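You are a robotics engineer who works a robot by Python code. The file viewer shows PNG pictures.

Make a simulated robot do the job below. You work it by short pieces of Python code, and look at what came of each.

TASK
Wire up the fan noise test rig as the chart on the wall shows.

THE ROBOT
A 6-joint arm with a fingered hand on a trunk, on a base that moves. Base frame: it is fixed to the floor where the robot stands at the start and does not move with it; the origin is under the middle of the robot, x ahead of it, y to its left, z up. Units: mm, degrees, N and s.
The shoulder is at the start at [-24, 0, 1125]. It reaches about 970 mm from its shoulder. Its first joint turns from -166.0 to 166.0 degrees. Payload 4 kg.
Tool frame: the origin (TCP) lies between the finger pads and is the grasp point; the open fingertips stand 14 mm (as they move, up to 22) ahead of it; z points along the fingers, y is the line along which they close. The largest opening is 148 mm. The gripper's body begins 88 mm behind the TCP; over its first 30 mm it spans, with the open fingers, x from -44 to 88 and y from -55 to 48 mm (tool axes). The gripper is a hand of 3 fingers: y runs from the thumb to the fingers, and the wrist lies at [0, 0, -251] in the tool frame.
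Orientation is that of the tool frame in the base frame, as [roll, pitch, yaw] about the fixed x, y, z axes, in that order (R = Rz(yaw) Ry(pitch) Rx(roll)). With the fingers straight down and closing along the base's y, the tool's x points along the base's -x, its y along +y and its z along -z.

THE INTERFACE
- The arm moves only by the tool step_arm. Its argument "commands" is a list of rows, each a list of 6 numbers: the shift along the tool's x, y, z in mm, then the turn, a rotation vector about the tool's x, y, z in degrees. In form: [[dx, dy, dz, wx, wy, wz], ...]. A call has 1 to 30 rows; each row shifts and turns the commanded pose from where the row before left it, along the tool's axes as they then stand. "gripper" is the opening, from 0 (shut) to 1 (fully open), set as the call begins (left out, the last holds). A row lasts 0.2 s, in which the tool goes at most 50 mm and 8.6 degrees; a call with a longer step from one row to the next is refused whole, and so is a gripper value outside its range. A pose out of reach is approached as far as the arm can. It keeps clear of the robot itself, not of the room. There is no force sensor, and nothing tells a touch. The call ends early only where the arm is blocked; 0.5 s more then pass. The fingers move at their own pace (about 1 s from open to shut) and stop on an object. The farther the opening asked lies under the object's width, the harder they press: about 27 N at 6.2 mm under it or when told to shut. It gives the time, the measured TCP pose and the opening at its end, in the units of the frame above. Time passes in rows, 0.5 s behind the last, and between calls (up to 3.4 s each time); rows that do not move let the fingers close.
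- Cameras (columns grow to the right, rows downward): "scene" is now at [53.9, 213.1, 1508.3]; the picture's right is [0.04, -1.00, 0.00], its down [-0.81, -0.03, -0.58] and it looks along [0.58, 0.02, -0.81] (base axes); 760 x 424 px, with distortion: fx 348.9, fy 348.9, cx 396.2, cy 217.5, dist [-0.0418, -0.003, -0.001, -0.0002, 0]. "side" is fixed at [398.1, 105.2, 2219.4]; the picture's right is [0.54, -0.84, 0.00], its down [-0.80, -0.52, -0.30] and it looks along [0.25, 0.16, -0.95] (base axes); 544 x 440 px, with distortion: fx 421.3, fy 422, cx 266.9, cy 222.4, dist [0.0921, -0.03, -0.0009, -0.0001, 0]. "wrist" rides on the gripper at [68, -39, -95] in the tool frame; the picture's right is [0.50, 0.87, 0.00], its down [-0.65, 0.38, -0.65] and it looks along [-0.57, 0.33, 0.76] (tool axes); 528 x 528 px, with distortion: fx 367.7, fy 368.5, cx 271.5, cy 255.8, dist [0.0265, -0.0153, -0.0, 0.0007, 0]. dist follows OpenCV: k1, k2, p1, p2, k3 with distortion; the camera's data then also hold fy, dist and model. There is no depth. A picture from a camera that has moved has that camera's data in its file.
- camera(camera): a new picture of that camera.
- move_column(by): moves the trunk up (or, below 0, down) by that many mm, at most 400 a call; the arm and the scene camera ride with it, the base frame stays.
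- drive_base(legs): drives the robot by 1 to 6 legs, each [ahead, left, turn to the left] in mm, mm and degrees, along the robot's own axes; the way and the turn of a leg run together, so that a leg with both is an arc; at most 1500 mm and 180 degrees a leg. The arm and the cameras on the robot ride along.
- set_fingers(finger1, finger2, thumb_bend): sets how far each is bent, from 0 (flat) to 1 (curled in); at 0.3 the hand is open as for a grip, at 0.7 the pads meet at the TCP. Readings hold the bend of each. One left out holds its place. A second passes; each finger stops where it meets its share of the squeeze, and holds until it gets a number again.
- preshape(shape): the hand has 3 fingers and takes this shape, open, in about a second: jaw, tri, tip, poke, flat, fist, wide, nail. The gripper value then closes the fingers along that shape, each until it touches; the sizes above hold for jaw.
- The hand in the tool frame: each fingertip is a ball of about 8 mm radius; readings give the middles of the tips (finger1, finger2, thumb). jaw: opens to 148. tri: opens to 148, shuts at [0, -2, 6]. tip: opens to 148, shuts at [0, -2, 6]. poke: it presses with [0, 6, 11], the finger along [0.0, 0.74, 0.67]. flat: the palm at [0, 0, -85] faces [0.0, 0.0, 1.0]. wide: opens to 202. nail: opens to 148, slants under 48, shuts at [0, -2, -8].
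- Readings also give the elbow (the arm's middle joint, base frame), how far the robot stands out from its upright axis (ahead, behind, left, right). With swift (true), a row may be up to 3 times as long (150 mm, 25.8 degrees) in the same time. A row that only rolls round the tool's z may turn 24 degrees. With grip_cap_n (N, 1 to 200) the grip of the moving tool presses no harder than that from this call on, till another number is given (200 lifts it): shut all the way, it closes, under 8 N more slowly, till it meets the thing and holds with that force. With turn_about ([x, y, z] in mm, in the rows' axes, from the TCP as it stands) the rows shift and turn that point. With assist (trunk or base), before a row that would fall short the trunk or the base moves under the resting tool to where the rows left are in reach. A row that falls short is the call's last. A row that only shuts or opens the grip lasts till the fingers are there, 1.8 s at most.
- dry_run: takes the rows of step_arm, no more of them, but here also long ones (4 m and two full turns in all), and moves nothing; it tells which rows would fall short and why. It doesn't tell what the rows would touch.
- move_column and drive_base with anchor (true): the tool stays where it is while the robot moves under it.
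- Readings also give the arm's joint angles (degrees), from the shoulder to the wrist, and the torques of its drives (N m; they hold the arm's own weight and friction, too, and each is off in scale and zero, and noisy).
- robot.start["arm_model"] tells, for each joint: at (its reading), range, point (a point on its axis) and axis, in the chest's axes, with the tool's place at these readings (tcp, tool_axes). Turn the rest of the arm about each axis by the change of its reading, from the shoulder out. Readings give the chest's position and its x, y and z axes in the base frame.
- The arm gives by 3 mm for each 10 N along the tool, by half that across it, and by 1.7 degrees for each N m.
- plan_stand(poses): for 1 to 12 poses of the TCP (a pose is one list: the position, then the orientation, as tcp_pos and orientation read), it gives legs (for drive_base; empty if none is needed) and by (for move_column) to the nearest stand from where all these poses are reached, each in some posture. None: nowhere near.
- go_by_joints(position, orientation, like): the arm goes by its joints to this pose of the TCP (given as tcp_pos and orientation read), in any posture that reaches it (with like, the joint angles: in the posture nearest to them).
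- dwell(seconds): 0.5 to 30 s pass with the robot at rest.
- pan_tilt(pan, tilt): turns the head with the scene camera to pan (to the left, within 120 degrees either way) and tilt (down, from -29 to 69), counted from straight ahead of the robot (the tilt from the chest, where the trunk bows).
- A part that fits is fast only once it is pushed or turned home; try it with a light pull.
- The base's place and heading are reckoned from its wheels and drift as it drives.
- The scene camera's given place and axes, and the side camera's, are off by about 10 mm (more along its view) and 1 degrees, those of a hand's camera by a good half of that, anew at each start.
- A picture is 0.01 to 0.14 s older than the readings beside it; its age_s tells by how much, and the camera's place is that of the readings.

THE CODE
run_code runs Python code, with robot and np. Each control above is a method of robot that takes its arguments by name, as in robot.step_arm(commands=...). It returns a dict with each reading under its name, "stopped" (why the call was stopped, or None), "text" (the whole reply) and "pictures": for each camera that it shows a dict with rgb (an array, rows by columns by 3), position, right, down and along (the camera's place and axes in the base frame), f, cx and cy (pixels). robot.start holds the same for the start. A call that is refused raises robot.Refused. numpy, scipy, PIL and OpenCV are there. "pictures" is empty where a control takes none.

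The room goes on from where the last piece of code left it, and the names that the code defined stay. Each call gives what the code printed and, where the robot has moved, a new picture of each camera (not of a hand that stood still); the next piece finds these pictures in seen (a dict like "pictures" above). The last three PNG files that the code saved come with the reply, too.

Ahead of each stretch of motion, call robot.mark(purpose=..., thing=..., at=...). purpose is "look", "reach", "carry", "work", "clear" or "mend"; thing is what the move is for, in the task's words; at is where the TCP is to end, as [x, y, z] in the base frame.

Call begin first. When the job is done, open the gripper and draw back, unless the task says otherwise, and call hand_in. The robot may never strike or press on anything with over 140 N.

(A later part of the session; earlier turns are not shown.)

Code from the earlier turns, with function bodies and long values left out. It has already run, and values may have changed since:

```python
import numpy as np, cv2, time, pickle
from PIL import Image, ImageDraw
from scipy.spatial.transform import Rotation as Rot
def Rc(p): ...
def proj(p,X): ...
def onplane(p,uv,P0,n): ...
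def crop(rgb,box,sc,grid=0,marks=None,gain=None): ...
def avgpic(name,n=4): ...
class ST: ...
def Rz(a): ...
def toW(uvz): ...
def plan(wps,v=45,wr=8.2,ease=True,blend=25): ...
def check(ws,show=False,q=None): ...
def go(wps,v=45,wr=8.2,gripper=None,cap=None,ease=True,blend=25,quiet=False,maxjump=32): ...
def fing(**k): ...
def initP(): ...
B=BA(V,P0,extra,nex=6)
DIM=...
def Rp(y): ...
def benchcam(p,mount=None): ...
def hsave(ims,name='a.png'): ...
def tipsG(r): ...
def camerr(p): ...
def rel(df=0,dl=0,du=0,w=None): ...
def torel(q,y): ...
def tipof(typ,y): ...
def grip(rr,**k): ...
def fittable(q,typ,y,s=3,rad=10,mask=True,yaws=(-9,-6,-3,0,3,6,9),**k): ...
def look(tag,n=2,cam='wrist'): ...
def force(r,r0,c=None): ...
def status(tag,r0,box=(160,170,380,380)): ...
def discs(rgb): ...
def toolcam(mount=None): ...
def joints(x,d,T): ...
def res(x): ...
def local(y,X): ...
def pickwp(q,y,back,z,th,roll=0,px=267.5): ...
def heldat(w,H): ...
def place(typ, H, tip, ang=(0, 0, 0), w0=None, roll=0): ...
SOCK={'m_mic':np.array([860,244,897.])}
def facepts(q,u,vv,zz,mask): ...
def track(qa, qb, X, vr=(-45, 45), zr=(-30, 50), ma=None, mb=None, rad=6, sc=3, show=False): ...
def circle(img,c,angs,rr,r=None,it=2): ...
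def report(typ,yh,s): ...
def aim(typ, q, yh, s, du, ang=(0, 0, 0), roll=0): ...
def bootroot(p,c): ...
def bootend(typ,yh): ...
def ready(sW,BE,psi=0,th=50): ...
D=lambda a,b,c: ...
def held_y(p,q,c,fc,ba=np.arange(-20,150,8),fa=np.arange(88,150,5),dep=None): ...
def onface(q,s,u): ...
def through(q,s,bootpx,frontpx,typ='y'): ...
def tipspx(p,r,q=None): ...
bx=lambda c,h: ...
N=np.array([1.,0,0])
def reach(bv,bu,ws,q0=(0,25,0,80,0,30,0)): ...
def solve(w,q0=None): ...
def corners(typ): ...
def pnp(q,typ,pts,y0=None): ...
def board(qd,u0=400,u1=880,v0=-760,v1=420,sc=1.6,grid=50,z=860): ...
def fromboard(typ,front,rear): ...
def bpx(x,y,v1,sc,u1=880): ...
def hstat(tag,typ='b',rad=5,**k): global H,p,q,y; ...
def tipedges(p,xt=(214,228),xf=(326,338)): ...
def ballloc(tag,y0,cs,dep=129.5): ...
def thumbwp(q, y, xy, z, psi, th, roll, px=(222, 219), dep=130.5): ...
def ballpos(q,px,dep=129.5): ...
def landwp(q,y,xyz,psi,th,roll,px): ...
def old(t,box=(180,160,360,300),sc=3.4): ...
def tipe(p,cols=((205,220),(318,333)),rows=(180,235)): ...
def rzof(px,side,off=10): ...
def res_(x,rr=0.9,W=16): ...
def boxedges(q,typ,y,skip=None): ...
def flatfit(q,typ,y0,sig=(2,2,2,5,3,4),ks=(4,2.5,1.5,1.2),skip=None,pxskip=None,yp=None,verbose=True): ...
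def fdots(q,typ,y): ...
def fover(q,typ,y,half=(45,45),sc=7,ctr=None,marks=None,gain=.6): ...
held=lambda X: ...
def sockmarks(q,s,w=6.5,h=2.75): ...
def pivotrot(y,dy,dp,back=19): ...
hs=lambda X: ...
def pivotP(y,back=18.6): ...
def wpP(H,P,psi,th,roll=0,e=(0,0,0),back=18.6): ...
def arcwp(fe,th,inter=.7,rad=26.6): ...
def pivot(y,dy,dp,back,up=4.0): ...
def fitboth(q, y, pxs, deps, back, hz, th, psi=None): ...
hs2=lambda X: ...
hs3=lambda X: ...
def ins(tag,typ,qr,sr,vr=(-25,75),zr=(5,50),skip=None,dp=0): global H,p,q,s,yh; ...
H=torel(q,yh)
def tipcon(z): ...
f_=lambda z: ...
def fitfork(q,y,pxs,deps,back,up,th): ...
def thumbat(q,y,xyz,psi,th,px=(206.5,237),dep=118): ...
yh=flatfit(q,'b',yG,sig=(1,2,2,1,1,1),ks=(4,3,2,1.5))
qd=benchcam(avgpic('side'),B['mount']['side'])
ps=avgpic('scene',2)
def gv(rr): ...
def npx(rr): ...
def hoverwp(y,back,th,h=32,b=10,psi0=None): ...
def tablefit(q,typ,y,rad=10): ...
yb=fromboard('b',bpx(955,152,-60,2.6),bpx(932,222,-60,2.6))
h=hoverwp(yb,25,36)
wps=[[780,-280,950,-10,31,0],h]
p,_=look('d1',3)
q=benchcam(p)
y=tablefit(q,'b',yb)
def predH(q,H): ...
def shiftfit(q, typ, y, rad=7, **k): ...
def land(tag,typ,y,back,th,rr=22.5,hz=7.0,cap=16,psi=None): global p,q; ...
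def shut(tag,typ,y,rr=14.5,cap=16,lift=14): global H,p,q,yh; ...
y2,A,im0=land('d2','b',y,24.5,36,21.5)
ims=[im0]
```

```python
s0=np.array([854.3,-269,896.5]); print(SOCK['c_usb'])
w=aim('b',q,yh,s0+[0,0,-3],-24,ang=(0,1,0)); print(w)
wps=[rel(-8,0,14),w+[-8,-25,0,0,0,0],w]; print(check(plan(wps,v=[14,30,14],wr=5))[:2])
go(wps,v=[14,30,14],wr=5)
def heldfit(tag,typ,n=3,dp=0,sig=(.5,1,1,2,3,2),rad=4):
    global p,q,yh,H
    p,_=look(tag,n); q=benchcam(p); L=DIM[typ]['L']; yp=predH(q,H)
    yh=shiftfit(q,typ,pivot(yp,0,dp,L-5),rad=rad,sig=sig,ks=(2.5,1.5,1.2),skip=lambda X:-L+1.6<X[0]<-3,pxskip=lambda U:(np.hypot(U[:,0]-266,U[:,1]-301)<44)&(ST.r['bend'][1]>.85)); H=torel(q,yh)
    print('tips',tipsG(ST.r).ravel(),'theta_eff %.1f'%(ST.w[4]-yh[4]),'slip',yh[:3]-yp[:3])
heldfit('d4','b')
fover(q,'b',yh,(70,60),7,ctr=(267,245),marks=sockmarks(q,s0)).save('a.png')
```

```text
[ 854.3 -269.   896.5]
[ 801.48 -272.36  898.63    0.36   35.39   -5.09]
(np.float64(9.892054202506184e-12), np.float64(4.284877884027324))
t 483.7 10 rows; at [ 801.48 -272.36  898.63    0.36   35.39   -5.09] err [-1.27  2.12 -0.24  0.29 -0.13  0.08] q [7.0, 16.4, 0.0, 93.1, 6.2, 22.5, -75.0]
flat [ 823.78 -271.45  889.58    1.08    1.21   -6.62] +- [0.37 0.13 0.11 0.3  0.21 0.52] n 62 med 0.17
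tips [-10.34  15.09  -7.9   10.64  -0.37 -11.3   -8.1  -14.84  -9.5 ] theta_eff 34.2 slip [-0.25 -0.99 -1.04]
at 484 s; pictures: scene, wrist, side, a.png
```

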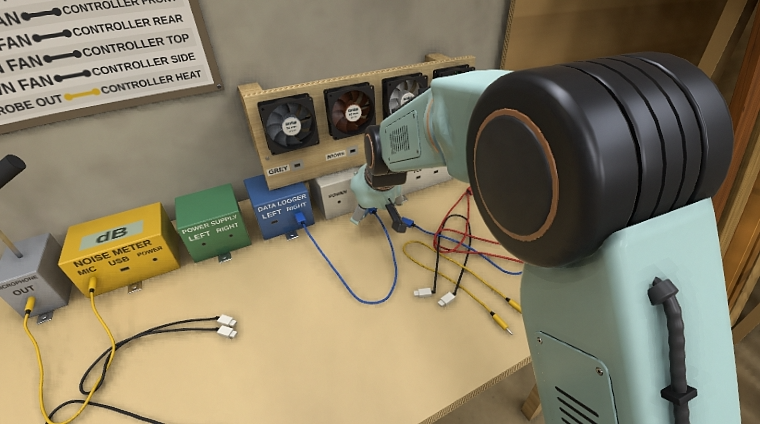

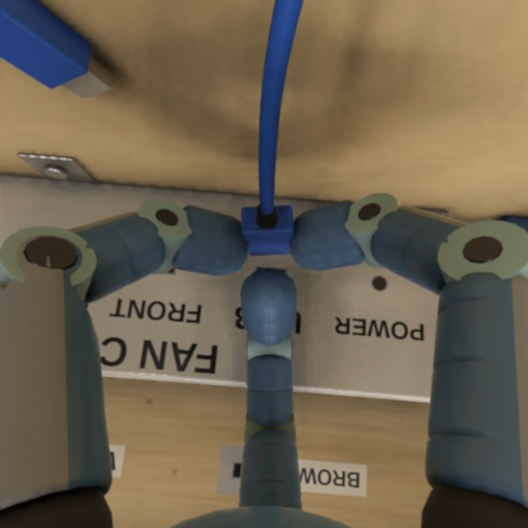

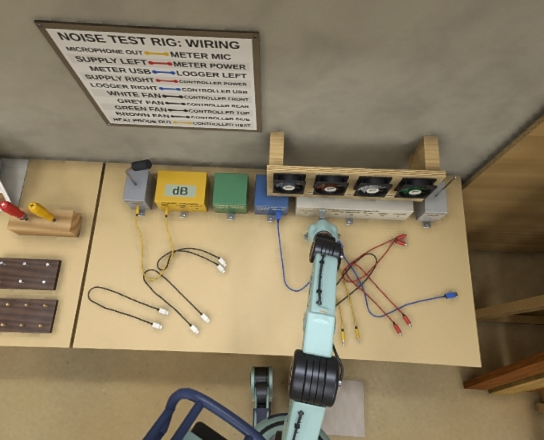

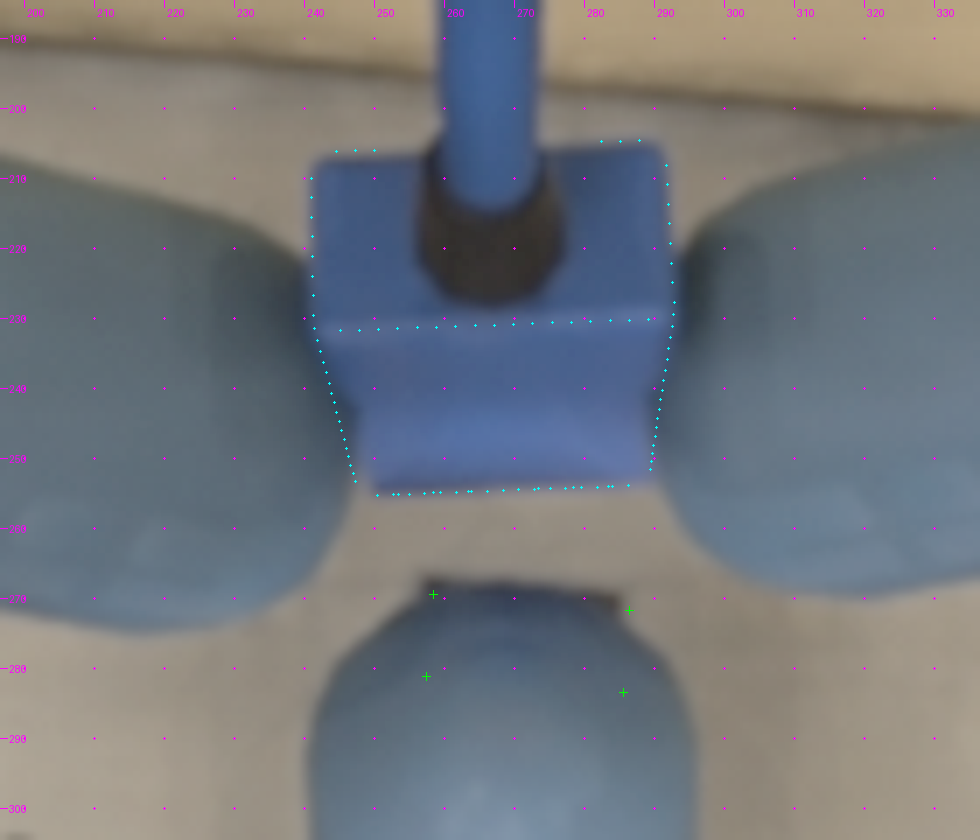

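```python
sR=onplane(q,[(270.7,267.9)],s0,N)[0]+[0,0,2.75]; qR=q; print(sR)
fing(finger2=1.0)
w=aim('b',q,yh,sR,-4,ang=(0,1.5,0)); print(w)
go([rel(-8,0,0,w),w],v=[6,4],wr=3,cap=200)
heldfit('d5','b',dp=1)
s=track(qR,q,sR,vr=(-70,70),zr=(-10,45)); print('tip-socket',tipof('b',yh)-s)
fover(q,'b',yh,(55,50),8,ctr=(267,240),marks=sockmarks(q,s)).save('a.png')
```

```text
[ 854.3  -269.89  895.3 ]
bend [0.7, 0.86, 0.58] tips [ -9.57  14.42  -8.2   -5.41  -0.57 -25.3   -8.1  -14.84  -9.5 ] gap 13.3 
[ 820.02 -270.87  903.76   -0.3    35.5     1.49]
t 486.1 6 rows; at [ 820.02 -270.87  903.76   -0.3    35.5     1.49] err [-1.43  2.    1.01 -0.06 -0.21 -0.09] q [8.9, 19.0, 0.0, 87.7, 18.7, 27.2, -82.8]
flat [ 841.3  -268.06  897.9    -0.39    2.38    1.25] +- [0.4  0.13 0.11 0.31 0.21 0.48] n 62 med 0.10
tips [ -9.57  14.42  -8.2  -21.84  -0.44 -46.    -7.84 -13.37  -8.7 ] theta_eff 33.1 slip [-0.17  0.18  0.61]
track [1.05 2.16] ncc 0.96 area 1938
tip-socket [-5.1   0.72  0.76]
at 486 s; pictures: scene, wrist, side, a.png
```

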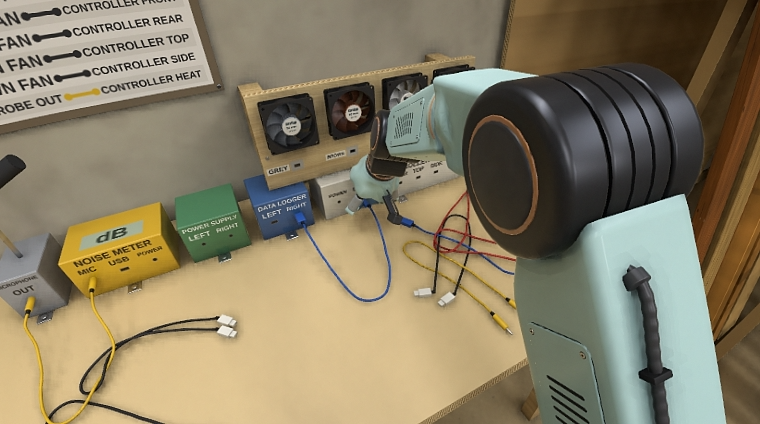

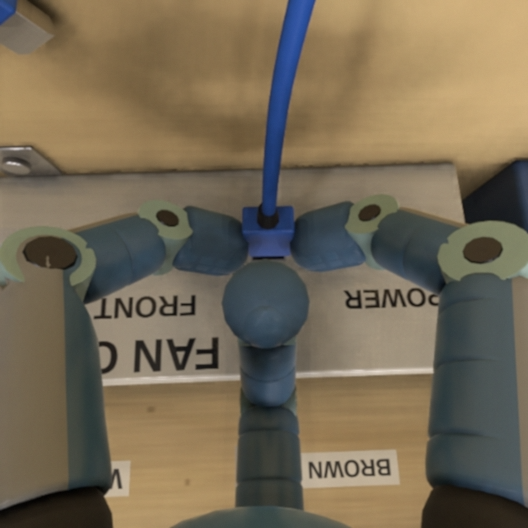

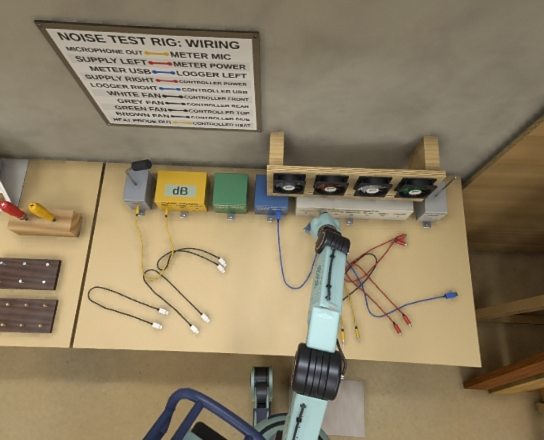

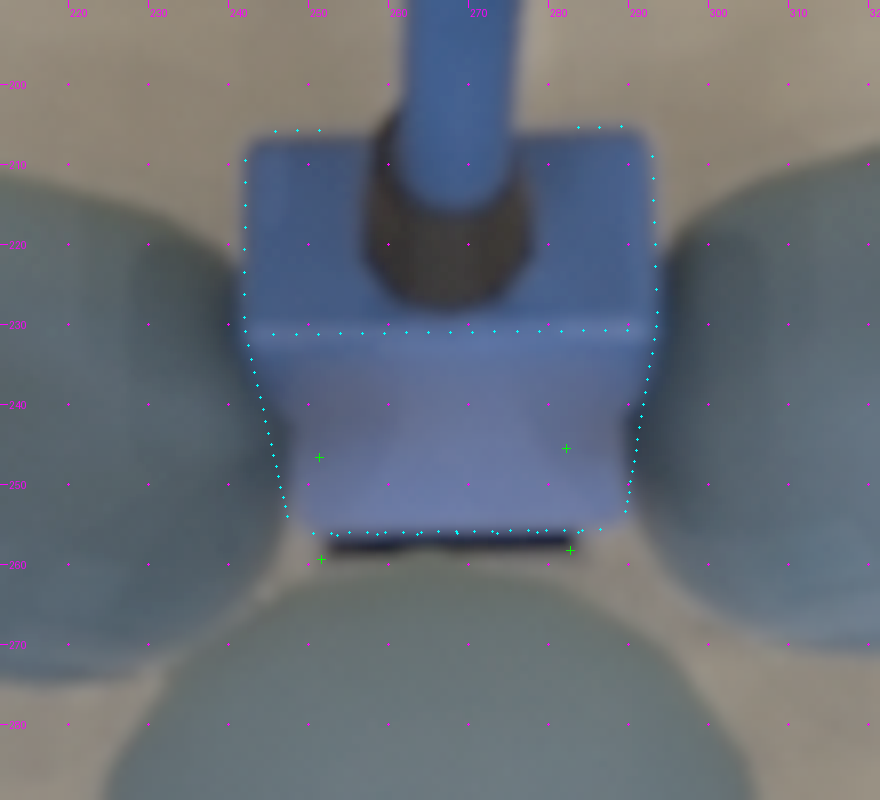

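```python
s=s+[0,.37,0]; qR=q; sR=s.copy(); r0=ST.r
w=aim('b',q,yh,s,-1.5,ang=(0,5,0)); w2=w+[5,0,0,0,0,0]; print(w)
robot.mark(purpose='work',thing='blue plug into CONTROLLER USB',at=list(np.round(toW(w2[:3]),0)))
go([w],v=3,wr=2)
heldfit('d6','b'); s=track(qR,q,sR,vr=(-70,70),zr=(-10,45)); e=tipof('b',yh)-s; print('tip-socket',e)
ims=[fover(q,'b',yh,(50,45),7,ctr=(267,240),marks=sockmarks(q,s))]
if np.abs(e[1:]).max()<1.2:
    w0=ST.w.copy(); go([w0+[.3,-e[1],-e[2],0,0,0],w0+[3.8-e[0],-e[1],-e[2],0,0,0]],v=2.2,blend=1)
    heldfit('d7','b',sig=(1.5,1,1,2,3,2)); s=track(qR,q,sR,vr=(-70,70),zr=(-10,45)); print('tip-socket',tipof('b',yh)-s,force(ST.r,r0)[0])
    ims.append(fover(q,'b',yh,(50,45),7,ctr=(267,240),marks=sockmarks(q,s)))
hsave(ims,'a.png')
```

```text
[ 823.26 -271.49  901.41   -0.05   37.98    0.11]
t 487.0 3 rows; at [ 823.26 -271.49  901.41   -0.05   37.98    0.11] err [-0.61  2.84  0.35  0.33 -0.13  0.06] q [8.5, 18.7, 0.0, 89.5, 19.7, 23.1, -84.9]
flat [ 844.45 -267.69  896.56    0.33    4.92    0.29] +- [0.37 0.13 0.09 0.31 0.21 0.48] n 62 med 0.05
tips [ -9.57  14.42  -8.2  -21.84  -0.44 -46.    -7.84 -13.37  -8.7 ] theta_eff 33.1 slip [0.   0.03 0.05]
track [-0.17 -0.14] ncc 0.94 area 1930
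tip-socket [-1.98  0.99 -0.09]
t 488.5 5 rows; at [ 829.04 -272.48  901.51   -0.05   37.98    0.11] err [-1.01  3.08  1.38  0.33 -0.21  0.12] q [8.5, 19.5, 0.0, 88.1, 19.2, 23.8, -84.2]
flat [ 849.46 -268.71  896.92    1.2     4.07   -1.37] +- [0.55 0.14 0.12 0.31 0.22 0.5 ] n 62 med 0.12
tips [ -9.66  15.27  -7.9  -21.84  -0.44 -46.    -8.79 -15.02  -8.7 ] theta_eff 33.9 slip [-1.25 -0.36 -0.45]
track [0.13 0.28] ncc 0.97 area 1820
tip-socket [ 3.04 -0.21 -0.26] [2.61 0.16 0.22]
at 489 s; pictures: scene, wrist, side, a.png
```

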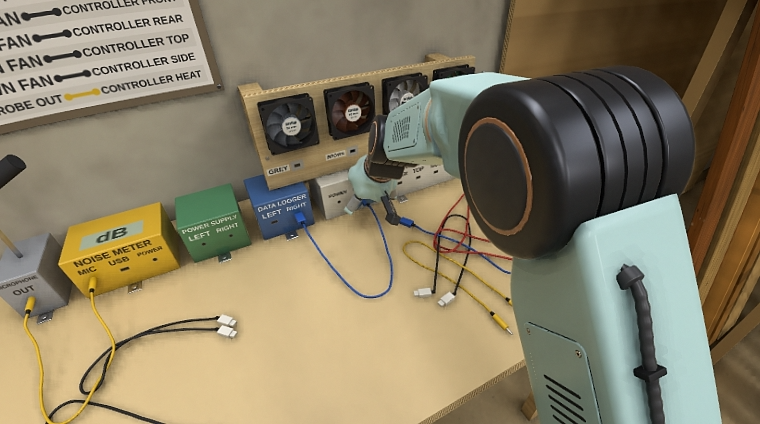

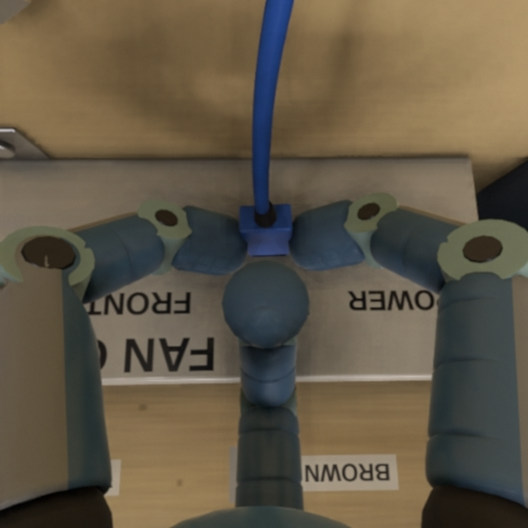

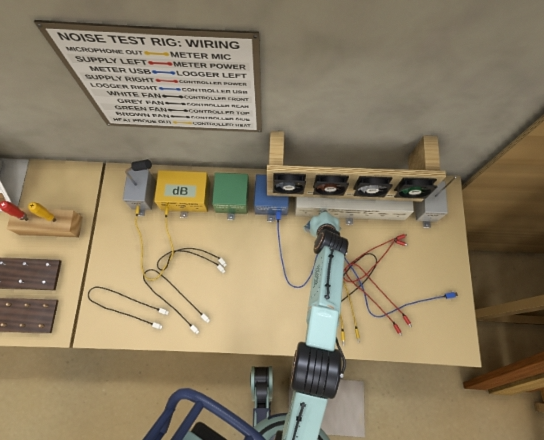

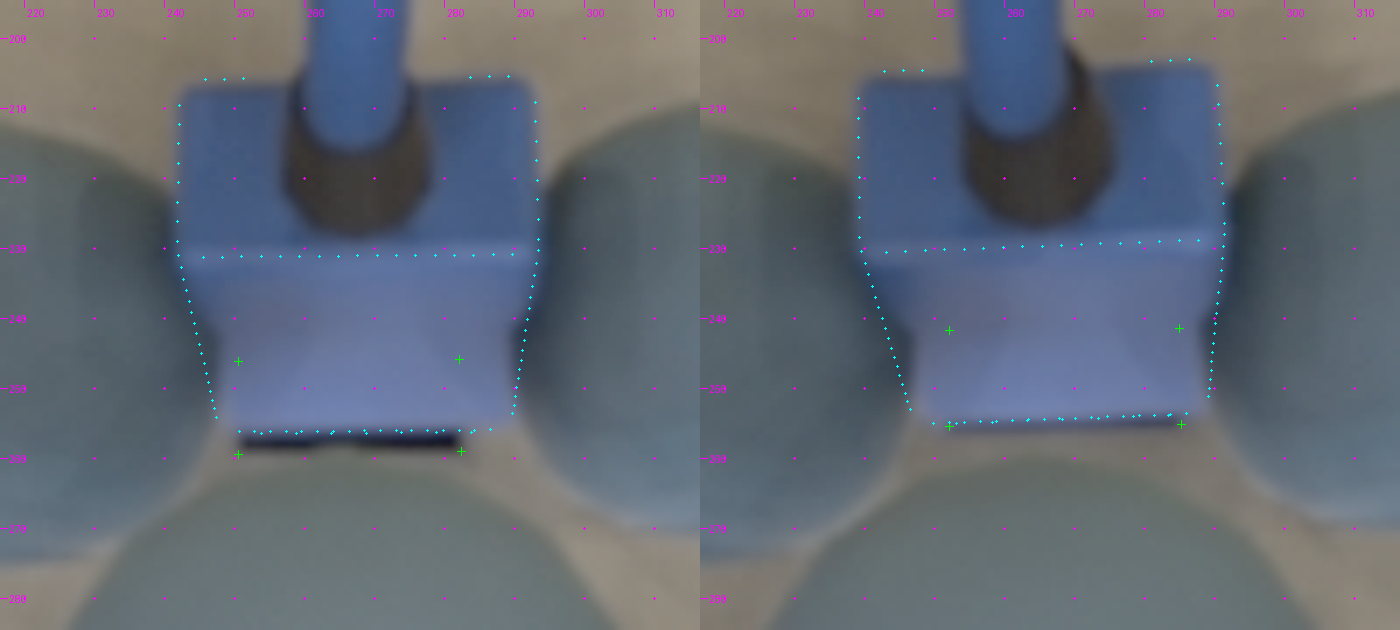

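```python
def letgo(tag,typ,qr,sr,**tk):
    global p,q,yh,s
    robot.mark(purpose='clear',thing='plug',at=list(np.round(toW(ST.w[:3]-[20,0,0]),0)))
    fing(finger1=0.52,thumb_bend=0.48)
    p,_=look(tag,3); q=benchcam(p); s=track(qr,q,sr,**tk); D=DIM[typ]; best=None
    for pit in (3,7,11):
        y0=np.r_[0,0,0,0,pit,0.]; y0[:3]=s+[2.5,0,0]-D['Lp']*Rp(y0)[:,0]
        y1=shiftfit(q,typ,y0,rad=5,sig=(1,.8,.8,4,4,3),ks=(3,2,1.5,1.2),verbose=False); c=np.linalg.norm((tipof(typ,y1)-s)[1:])
        if best is None or c<best[0]: best=(c,y1)
    yh=best[1]; print('hanging',yh[3:],'tip-socket',tipof(typ,yh)-s)
    return fover(q,typ,yh,(50,45),7,marks=sockmarks(q,s))
TK=dict(vr=(-70,70),zr=(-10,45))
im0=letgo('d8','b',qR,sR,**TK); yS=yh.copy(); sS=s.copy(); qS=q
ims=[im0]
if np.abs((tipof('b',yh)-s)[1:]).max()<1.5:
    g=thumbat(q,yh,(-28.1-15,-12.5,0),30,44); print(g)
    go([ST.w+[-21,0,1,0,0,0]],v=12)
    robot.mark(purpose='reach',thing='blue plug',at=list(np.round(toW(g[:3]),0)))
    go([g+[-3,-6,3,-12,-2,0],g],v=8,wr=5,gripper=gv(22.5))
    p,_=look('d9',3); q=benchcam(p); print(tipsG(ST.r).ravel())
    s=track(qS,q,sS,**TK); y1=yS.copy(); y1[:3]+=s-sS
    print('thumb in plug frame',(ballpos(q,(206.5,237),118)-y1[:3])@Rp(y1))
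    ims.append(fover(q,'b',y1,(70,45),7,ctr=(230,235)))
hsave(ims,'a.png')
```

```text
bend [0.56, 1.0, 0.41] tips [-17.4   31.06   1.7  -21.84  -0.44 -46.   -19.42 -33.24  -0.1 ] gap 48.4 
track [ 0.34 -0.32] ncc 0.98 area 1802
hanging [ 1.51 13.43 -0.42] tip-socket [ 3.01  0.61 -0.22]
[ 798.41 -267.24  887.83   30.     44.      0.  ]
t 490.9 4 rows; at [ 808.04 -272.48  902.51   -0.05   37.98    0.11] err [-0.04  2.14  0.38  0.12 -0.23 -0.08] q [9.0, 16.7, 0.0, 92.8, 21.6, 22.0, -87.1]
t 492.7 8 rows; at [ 798.41 -267.24  887.83   30.     44.      0.  ] err [-1.2   3.53  0.73  0.23 -0.18  0.07] q [17.4, 20.5, 0.0, 92.6, 62.2, 39.7, -152.3]
[-10.13  19.25  -7.5   21.9   -0.87  -8.3  -10.99 -18.83  -7.9 ]
track [ 2.35 -0.6 ] ncc 0.97 area 507
thumb in plug frame [-43.72 -13.22  -0.8 ]
at 493 s; pictures: scene, wrist, side, a.png
```

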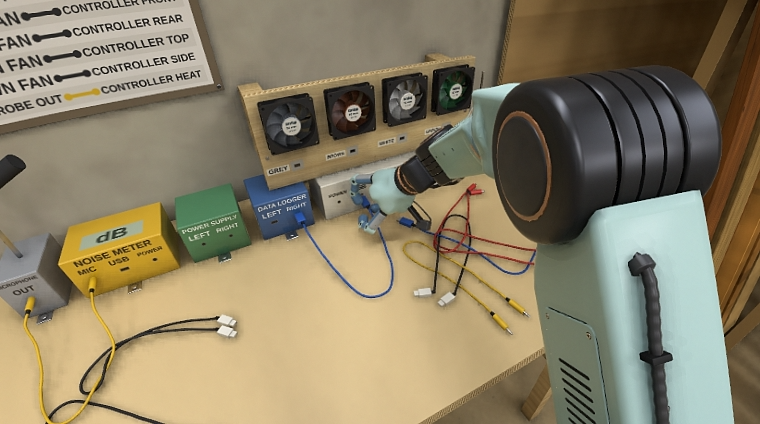

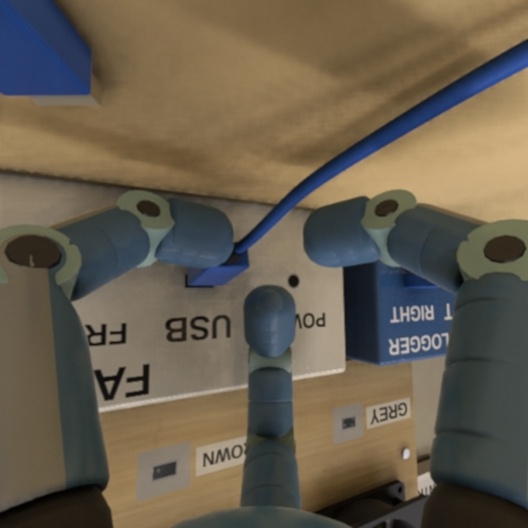

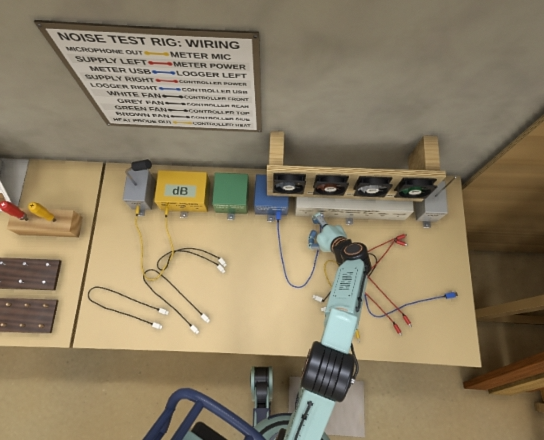

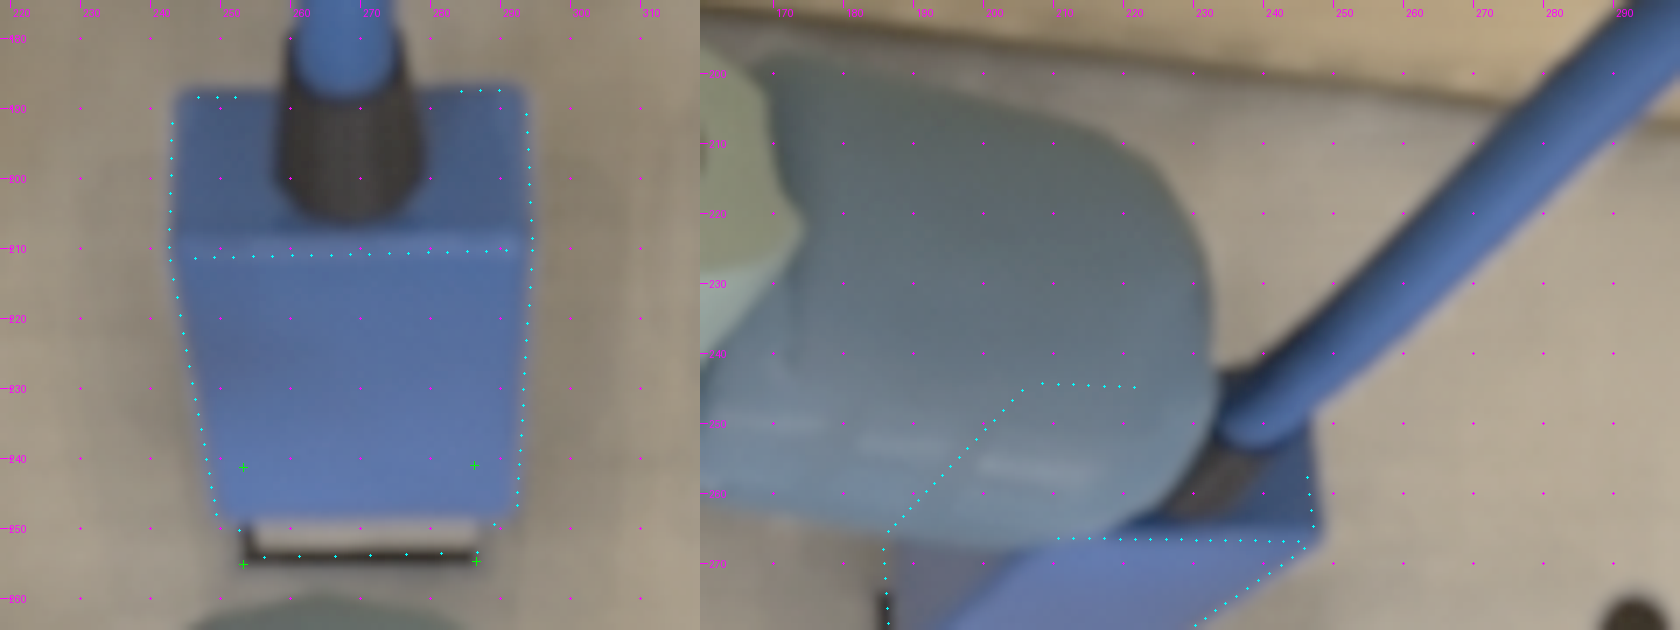

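```python
def press(typ,y,s,over=11,psi=30,th=44,side=-10.7,gap=5.2,lift=0.6):
    global p,q
    L=DIM[typ]['L']; r0=ST.r; c0=camerr(p); R=9.3
    def at(pit,yaw,du,ex):
        z=np.r_[0,0,0,yaw,pit,0.]; z[:3]=s+du*Rp(z)[:,0]
        return thumbat(q,z,(-L-R+ex,side,0),psi,th)
    ws=[thumbat(q,y,(-L-R-1.5,side,0),psi,th),thumbat(q,y,(-L-R+1,side,0),psi,th),at(y[4]*.4,y[3]*.4-.3,-gap,2),at(0,-.6,-gap,3.5),at(0,-.6,0,over)+[0,0,lift,0,0,0]]
    robot.mark(purpose='work',thing='plug into its socket',at=list(np.round(toW(ws[-1][:3]),0)))
    go(ws,v=[4,2.5,2.5,2.5,3],blend=2)
    p,_=look('press',2); q=benchcam(p); print('F',force(ST.r,r0)[0],'give',camerr(p)-c0,'thumb',ballpos(q,(208,239),118)-s,tipsG(ST.r).ravel())
    return fover(q,typ,np.r_[s,-.6,0,0],(70,45),7,ctr=(230,245))
press('b',y1,s).save('a.png')
```

```text
t 495.8 13 rows; at [ 818.57 -263.72  901.32   30.     44.      0.  ] err [-9.34  1.83 -0.26 -0.72 -0.6   0.51] q [16.7, 21.2, 0.0, 89.0, 58.2, 40.4, -146.3]
F [27.06  2.02  5.09] give [-10.8   -1.29   0.51] thumb [-37.1  -12.84   0.94] [-10.13  19.25  -7.5   21.9   -0.87  -8.3   -9.93 -17.59 -11.3 ]
at 496 s; pictures: scene, wrist, side, a.png
```

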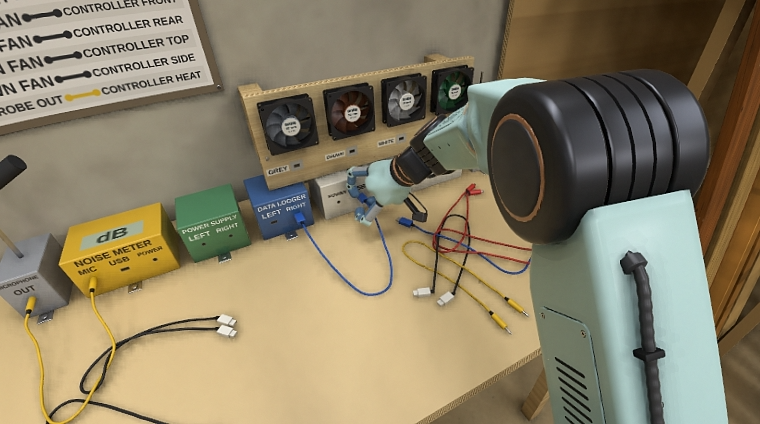

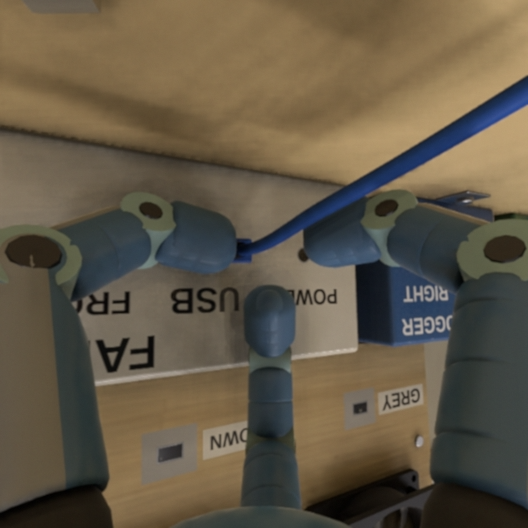

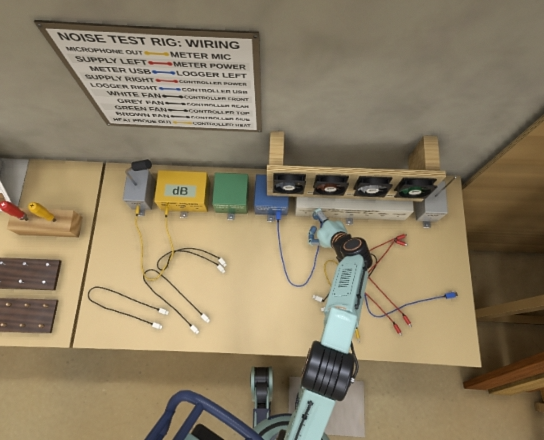

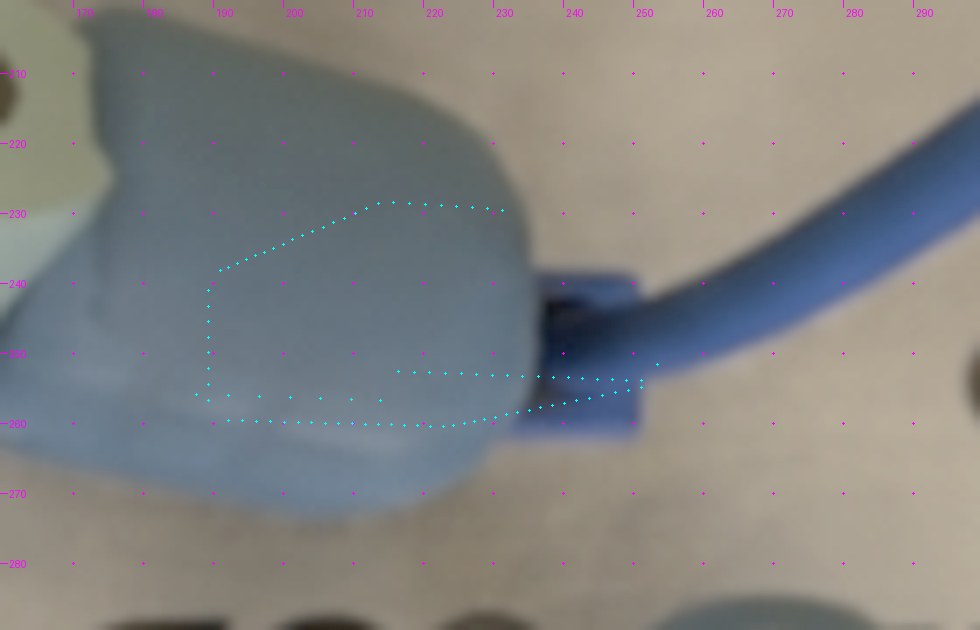

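```python
def topcheck(tag,s,w,via=None,half=(35,45),sc=9):
    global p,q
    w0=ST.w.copy(); robot.mark(purpose='clear',thing='plug',at=list(np.round(toW(w[:3]),0)))
    go([w0+[-19,-1.5,-1,0,0,0]]+([via] if via is not None else [np.r_[w0[0]-24,w0[1]-8,w0[2]+28,w0[3]-8,38,0]])+[w],v=[10,18,26],wr=6)
    p,_=look(tag,3); q=benchcam(p); c=np.round(proj(q,s[None])[0]).astype(int)
    return crop(p['rgb'],(c[0]-half[0],c[1]-half[1]-20,c[0]+half[0],c[1]+25),sc,grid=10,gain=.55)
im0=topcheck('d10',s,np.r_[785,-290,955,12,27,0])
qd=benchcam(avgpic('side'),B['mount']['side'])
hsave([im0,board(qd,480,880,-560,-160,2.2)],'a.png')
```

```text
t 497.8 8 rows; at [ 785. -290.  955.   12.   27.    0.] err [0.05 2.71 1.11 0.3  0.09 0.06] q [13.3, 16.8, 0.0, 79.9, 19.6, 48.0, -96.2]
at 498 s; pictures: scene, wrist, side, a.png
```

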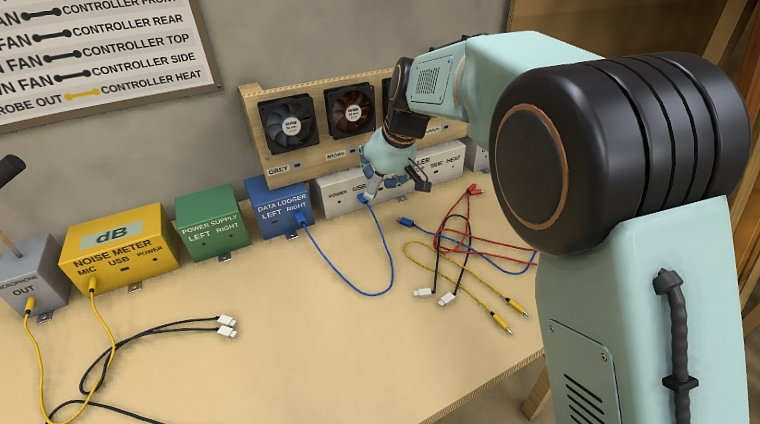

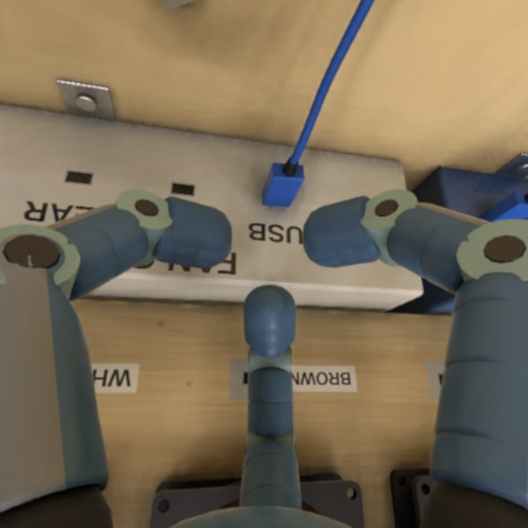

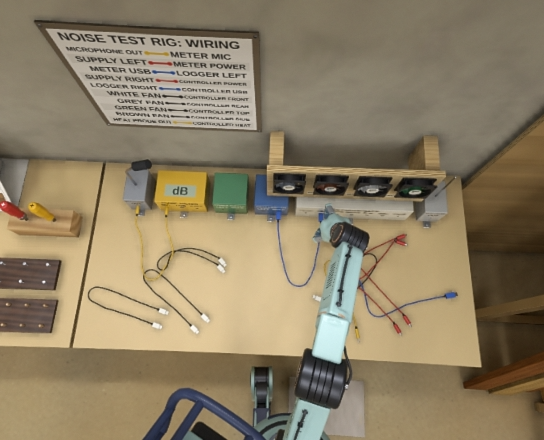

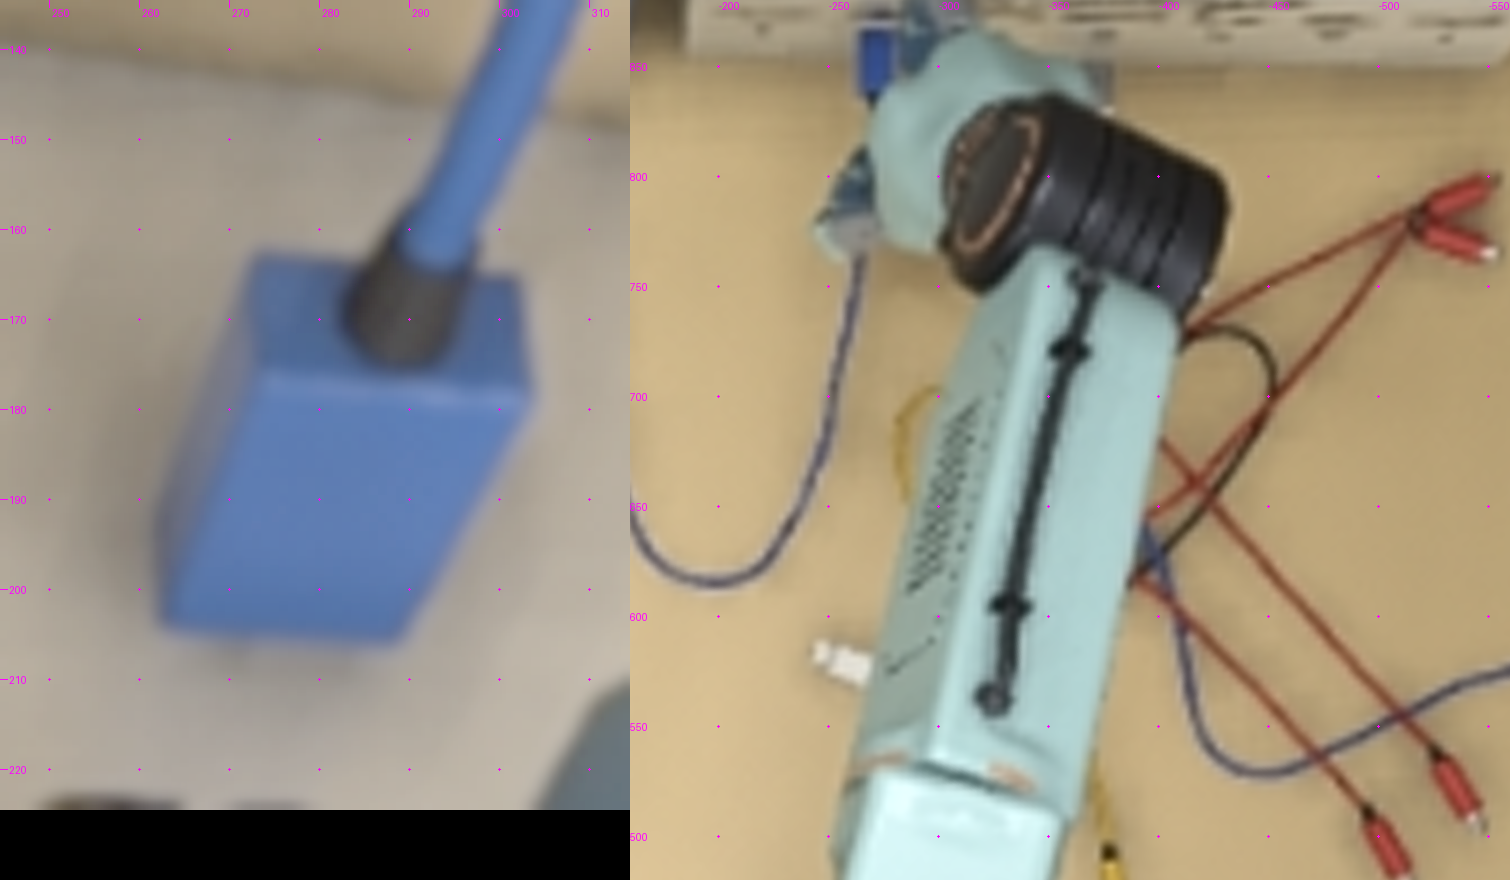

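```python
ps=avgpic('scene',8); pd=avgpic('side',8)
hsave([crop(ps['rgb'],(395,180,555,345),6,gain=.8),crop(pd['rgb'],(330,230,460,345),7.5,gain=.8)],'a.png')
```

```text
at 498 s; pictures: a.png
```

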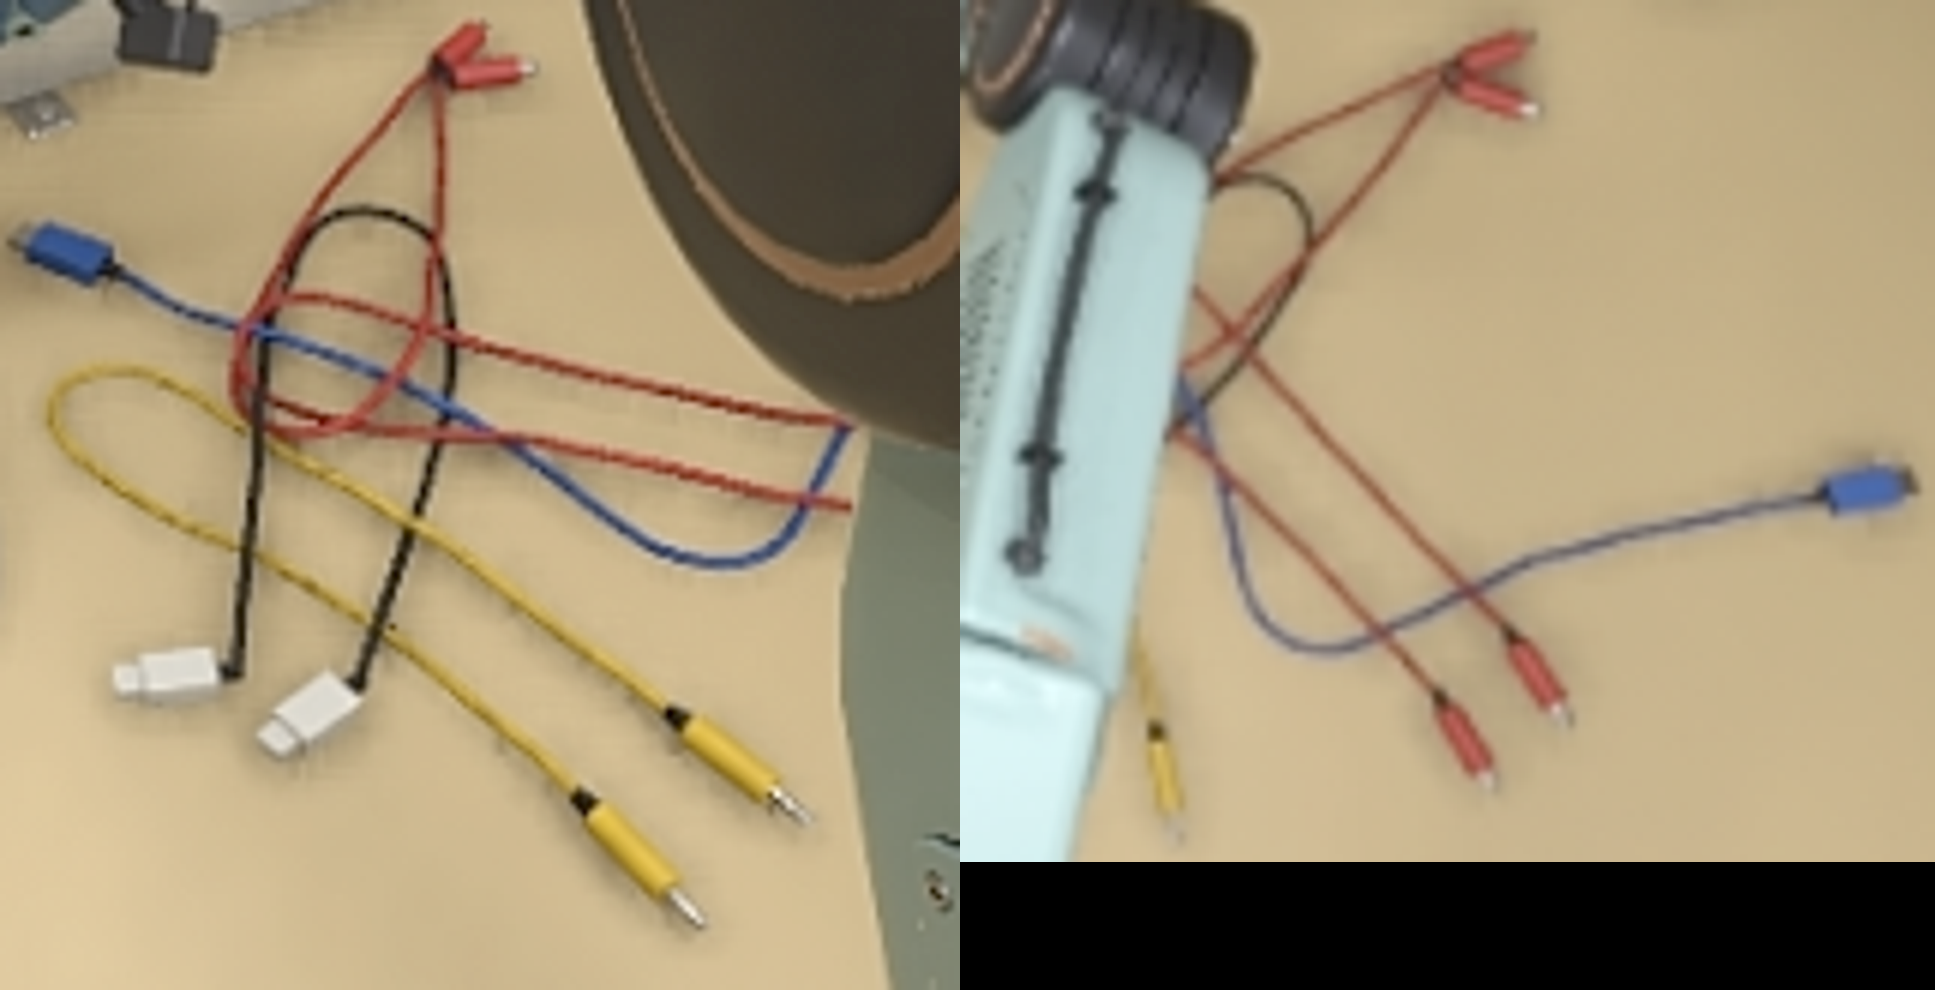

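```python
yb=fromboard('b',bpx(690,278,-60,2.6),bpx(723,345,-60,2.6)); print(yb)
h=hoverwp(yb,25,36); print(h)
robot.mark(purpose='reach',thing='blue plug',at=list(np.round(toW(yb[:3]),0)))
go([h+[8,8,22,-4,-3,0],h],v=28,wr=6)
p,_=look('e1',3); q=benchcam(p); y=tablefit(q,'b',yb); ims=[fover(q,'b',y,sc=5)]
if np.linalg.norm(y[:2]-yb[:2])<9 and abs(y[2]-861)<3.5:
    y2,A,im0=land('e2','b',y,26,36,22.5); ims.append(im0)
    if -27<A[:,0].mean()<-21 and abs(A[:,1].mean())<1.8:
        robot.mark(purpose='carry',thing='blue plug to LOGGER LEFT',at=list(np.round(toW([825,-78,903]),0)))
        ims.append(shut('e3','b',y2))
hsave(ims,'a.png')
```

```text
[ 772.8  -325.52  862.05   26.22    0.      0.  ]
[ 742.4  -343.99  900.     26.22   36.      0.  ]
t 499.4 5 rows; at [ 742.4  -343.99  900.     26.22   36.      0.  ] err [-2.29  2.29  0.96  0.13 -0.24  0.  ] q [25.5, 16.8, 0.0, 93.9, 49.6, 45.1, -144.0]
flat [ 773.53 -323.89  860.18   29.45   -0.22   -0.14] +- [0.45 0.24 0.28 0.24 0.37 0.55] n 76 med 0.04
t 500.8 6 rows; at [ 753.14 -336.66  864.93   29.23   36.     -0.03] err [-0.99  1.34  3.41 -0.03 -0.13 -0.15] q [24.3, 20.6, 0.0, 93.3, 52.2, 43.7, -149.2]
flat [ 772.02 -323.57  859.75   29.59   -0.11   -0.44] +- [0.36 0.21 0.11 0.21 0.19 0.46] n 88 med 0.10
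balls [-24.72 -19.17   9.95 -24.52  19.63   9.82] edges [210.  207.9]
t 501.5 [ -7.78  15.12  -7.4   16.33  -0.31  -9.2   -8.03 -14.3   -8.6 ]
t 503.0 4 rows; at [ 753.14 -336.66  878.93   29.23   36.     -0.03] err [-1.16  4.02 -1.1  -0.13 -0.09  0.24] q [24.4, 19.9, 0.0, 92.5, 51.2, 45.0, -147.5]
flat [ 773.43 -322.84  870.81   28.61    0.02    1.62] +- [0.59 0.35 0.17 0.34 1.04 0.71] n 39 med 0.21
tips [ -7.83  15.03  -7.7   11.66   0.2   -9.5   -8.46 -14.86  -8.5 ] width 15.3 theta_eff 35.976554587346406 pinch [-22.54  -0.09   7.38]
at 503 s; pictures: scene, wrist, side, a.png
```

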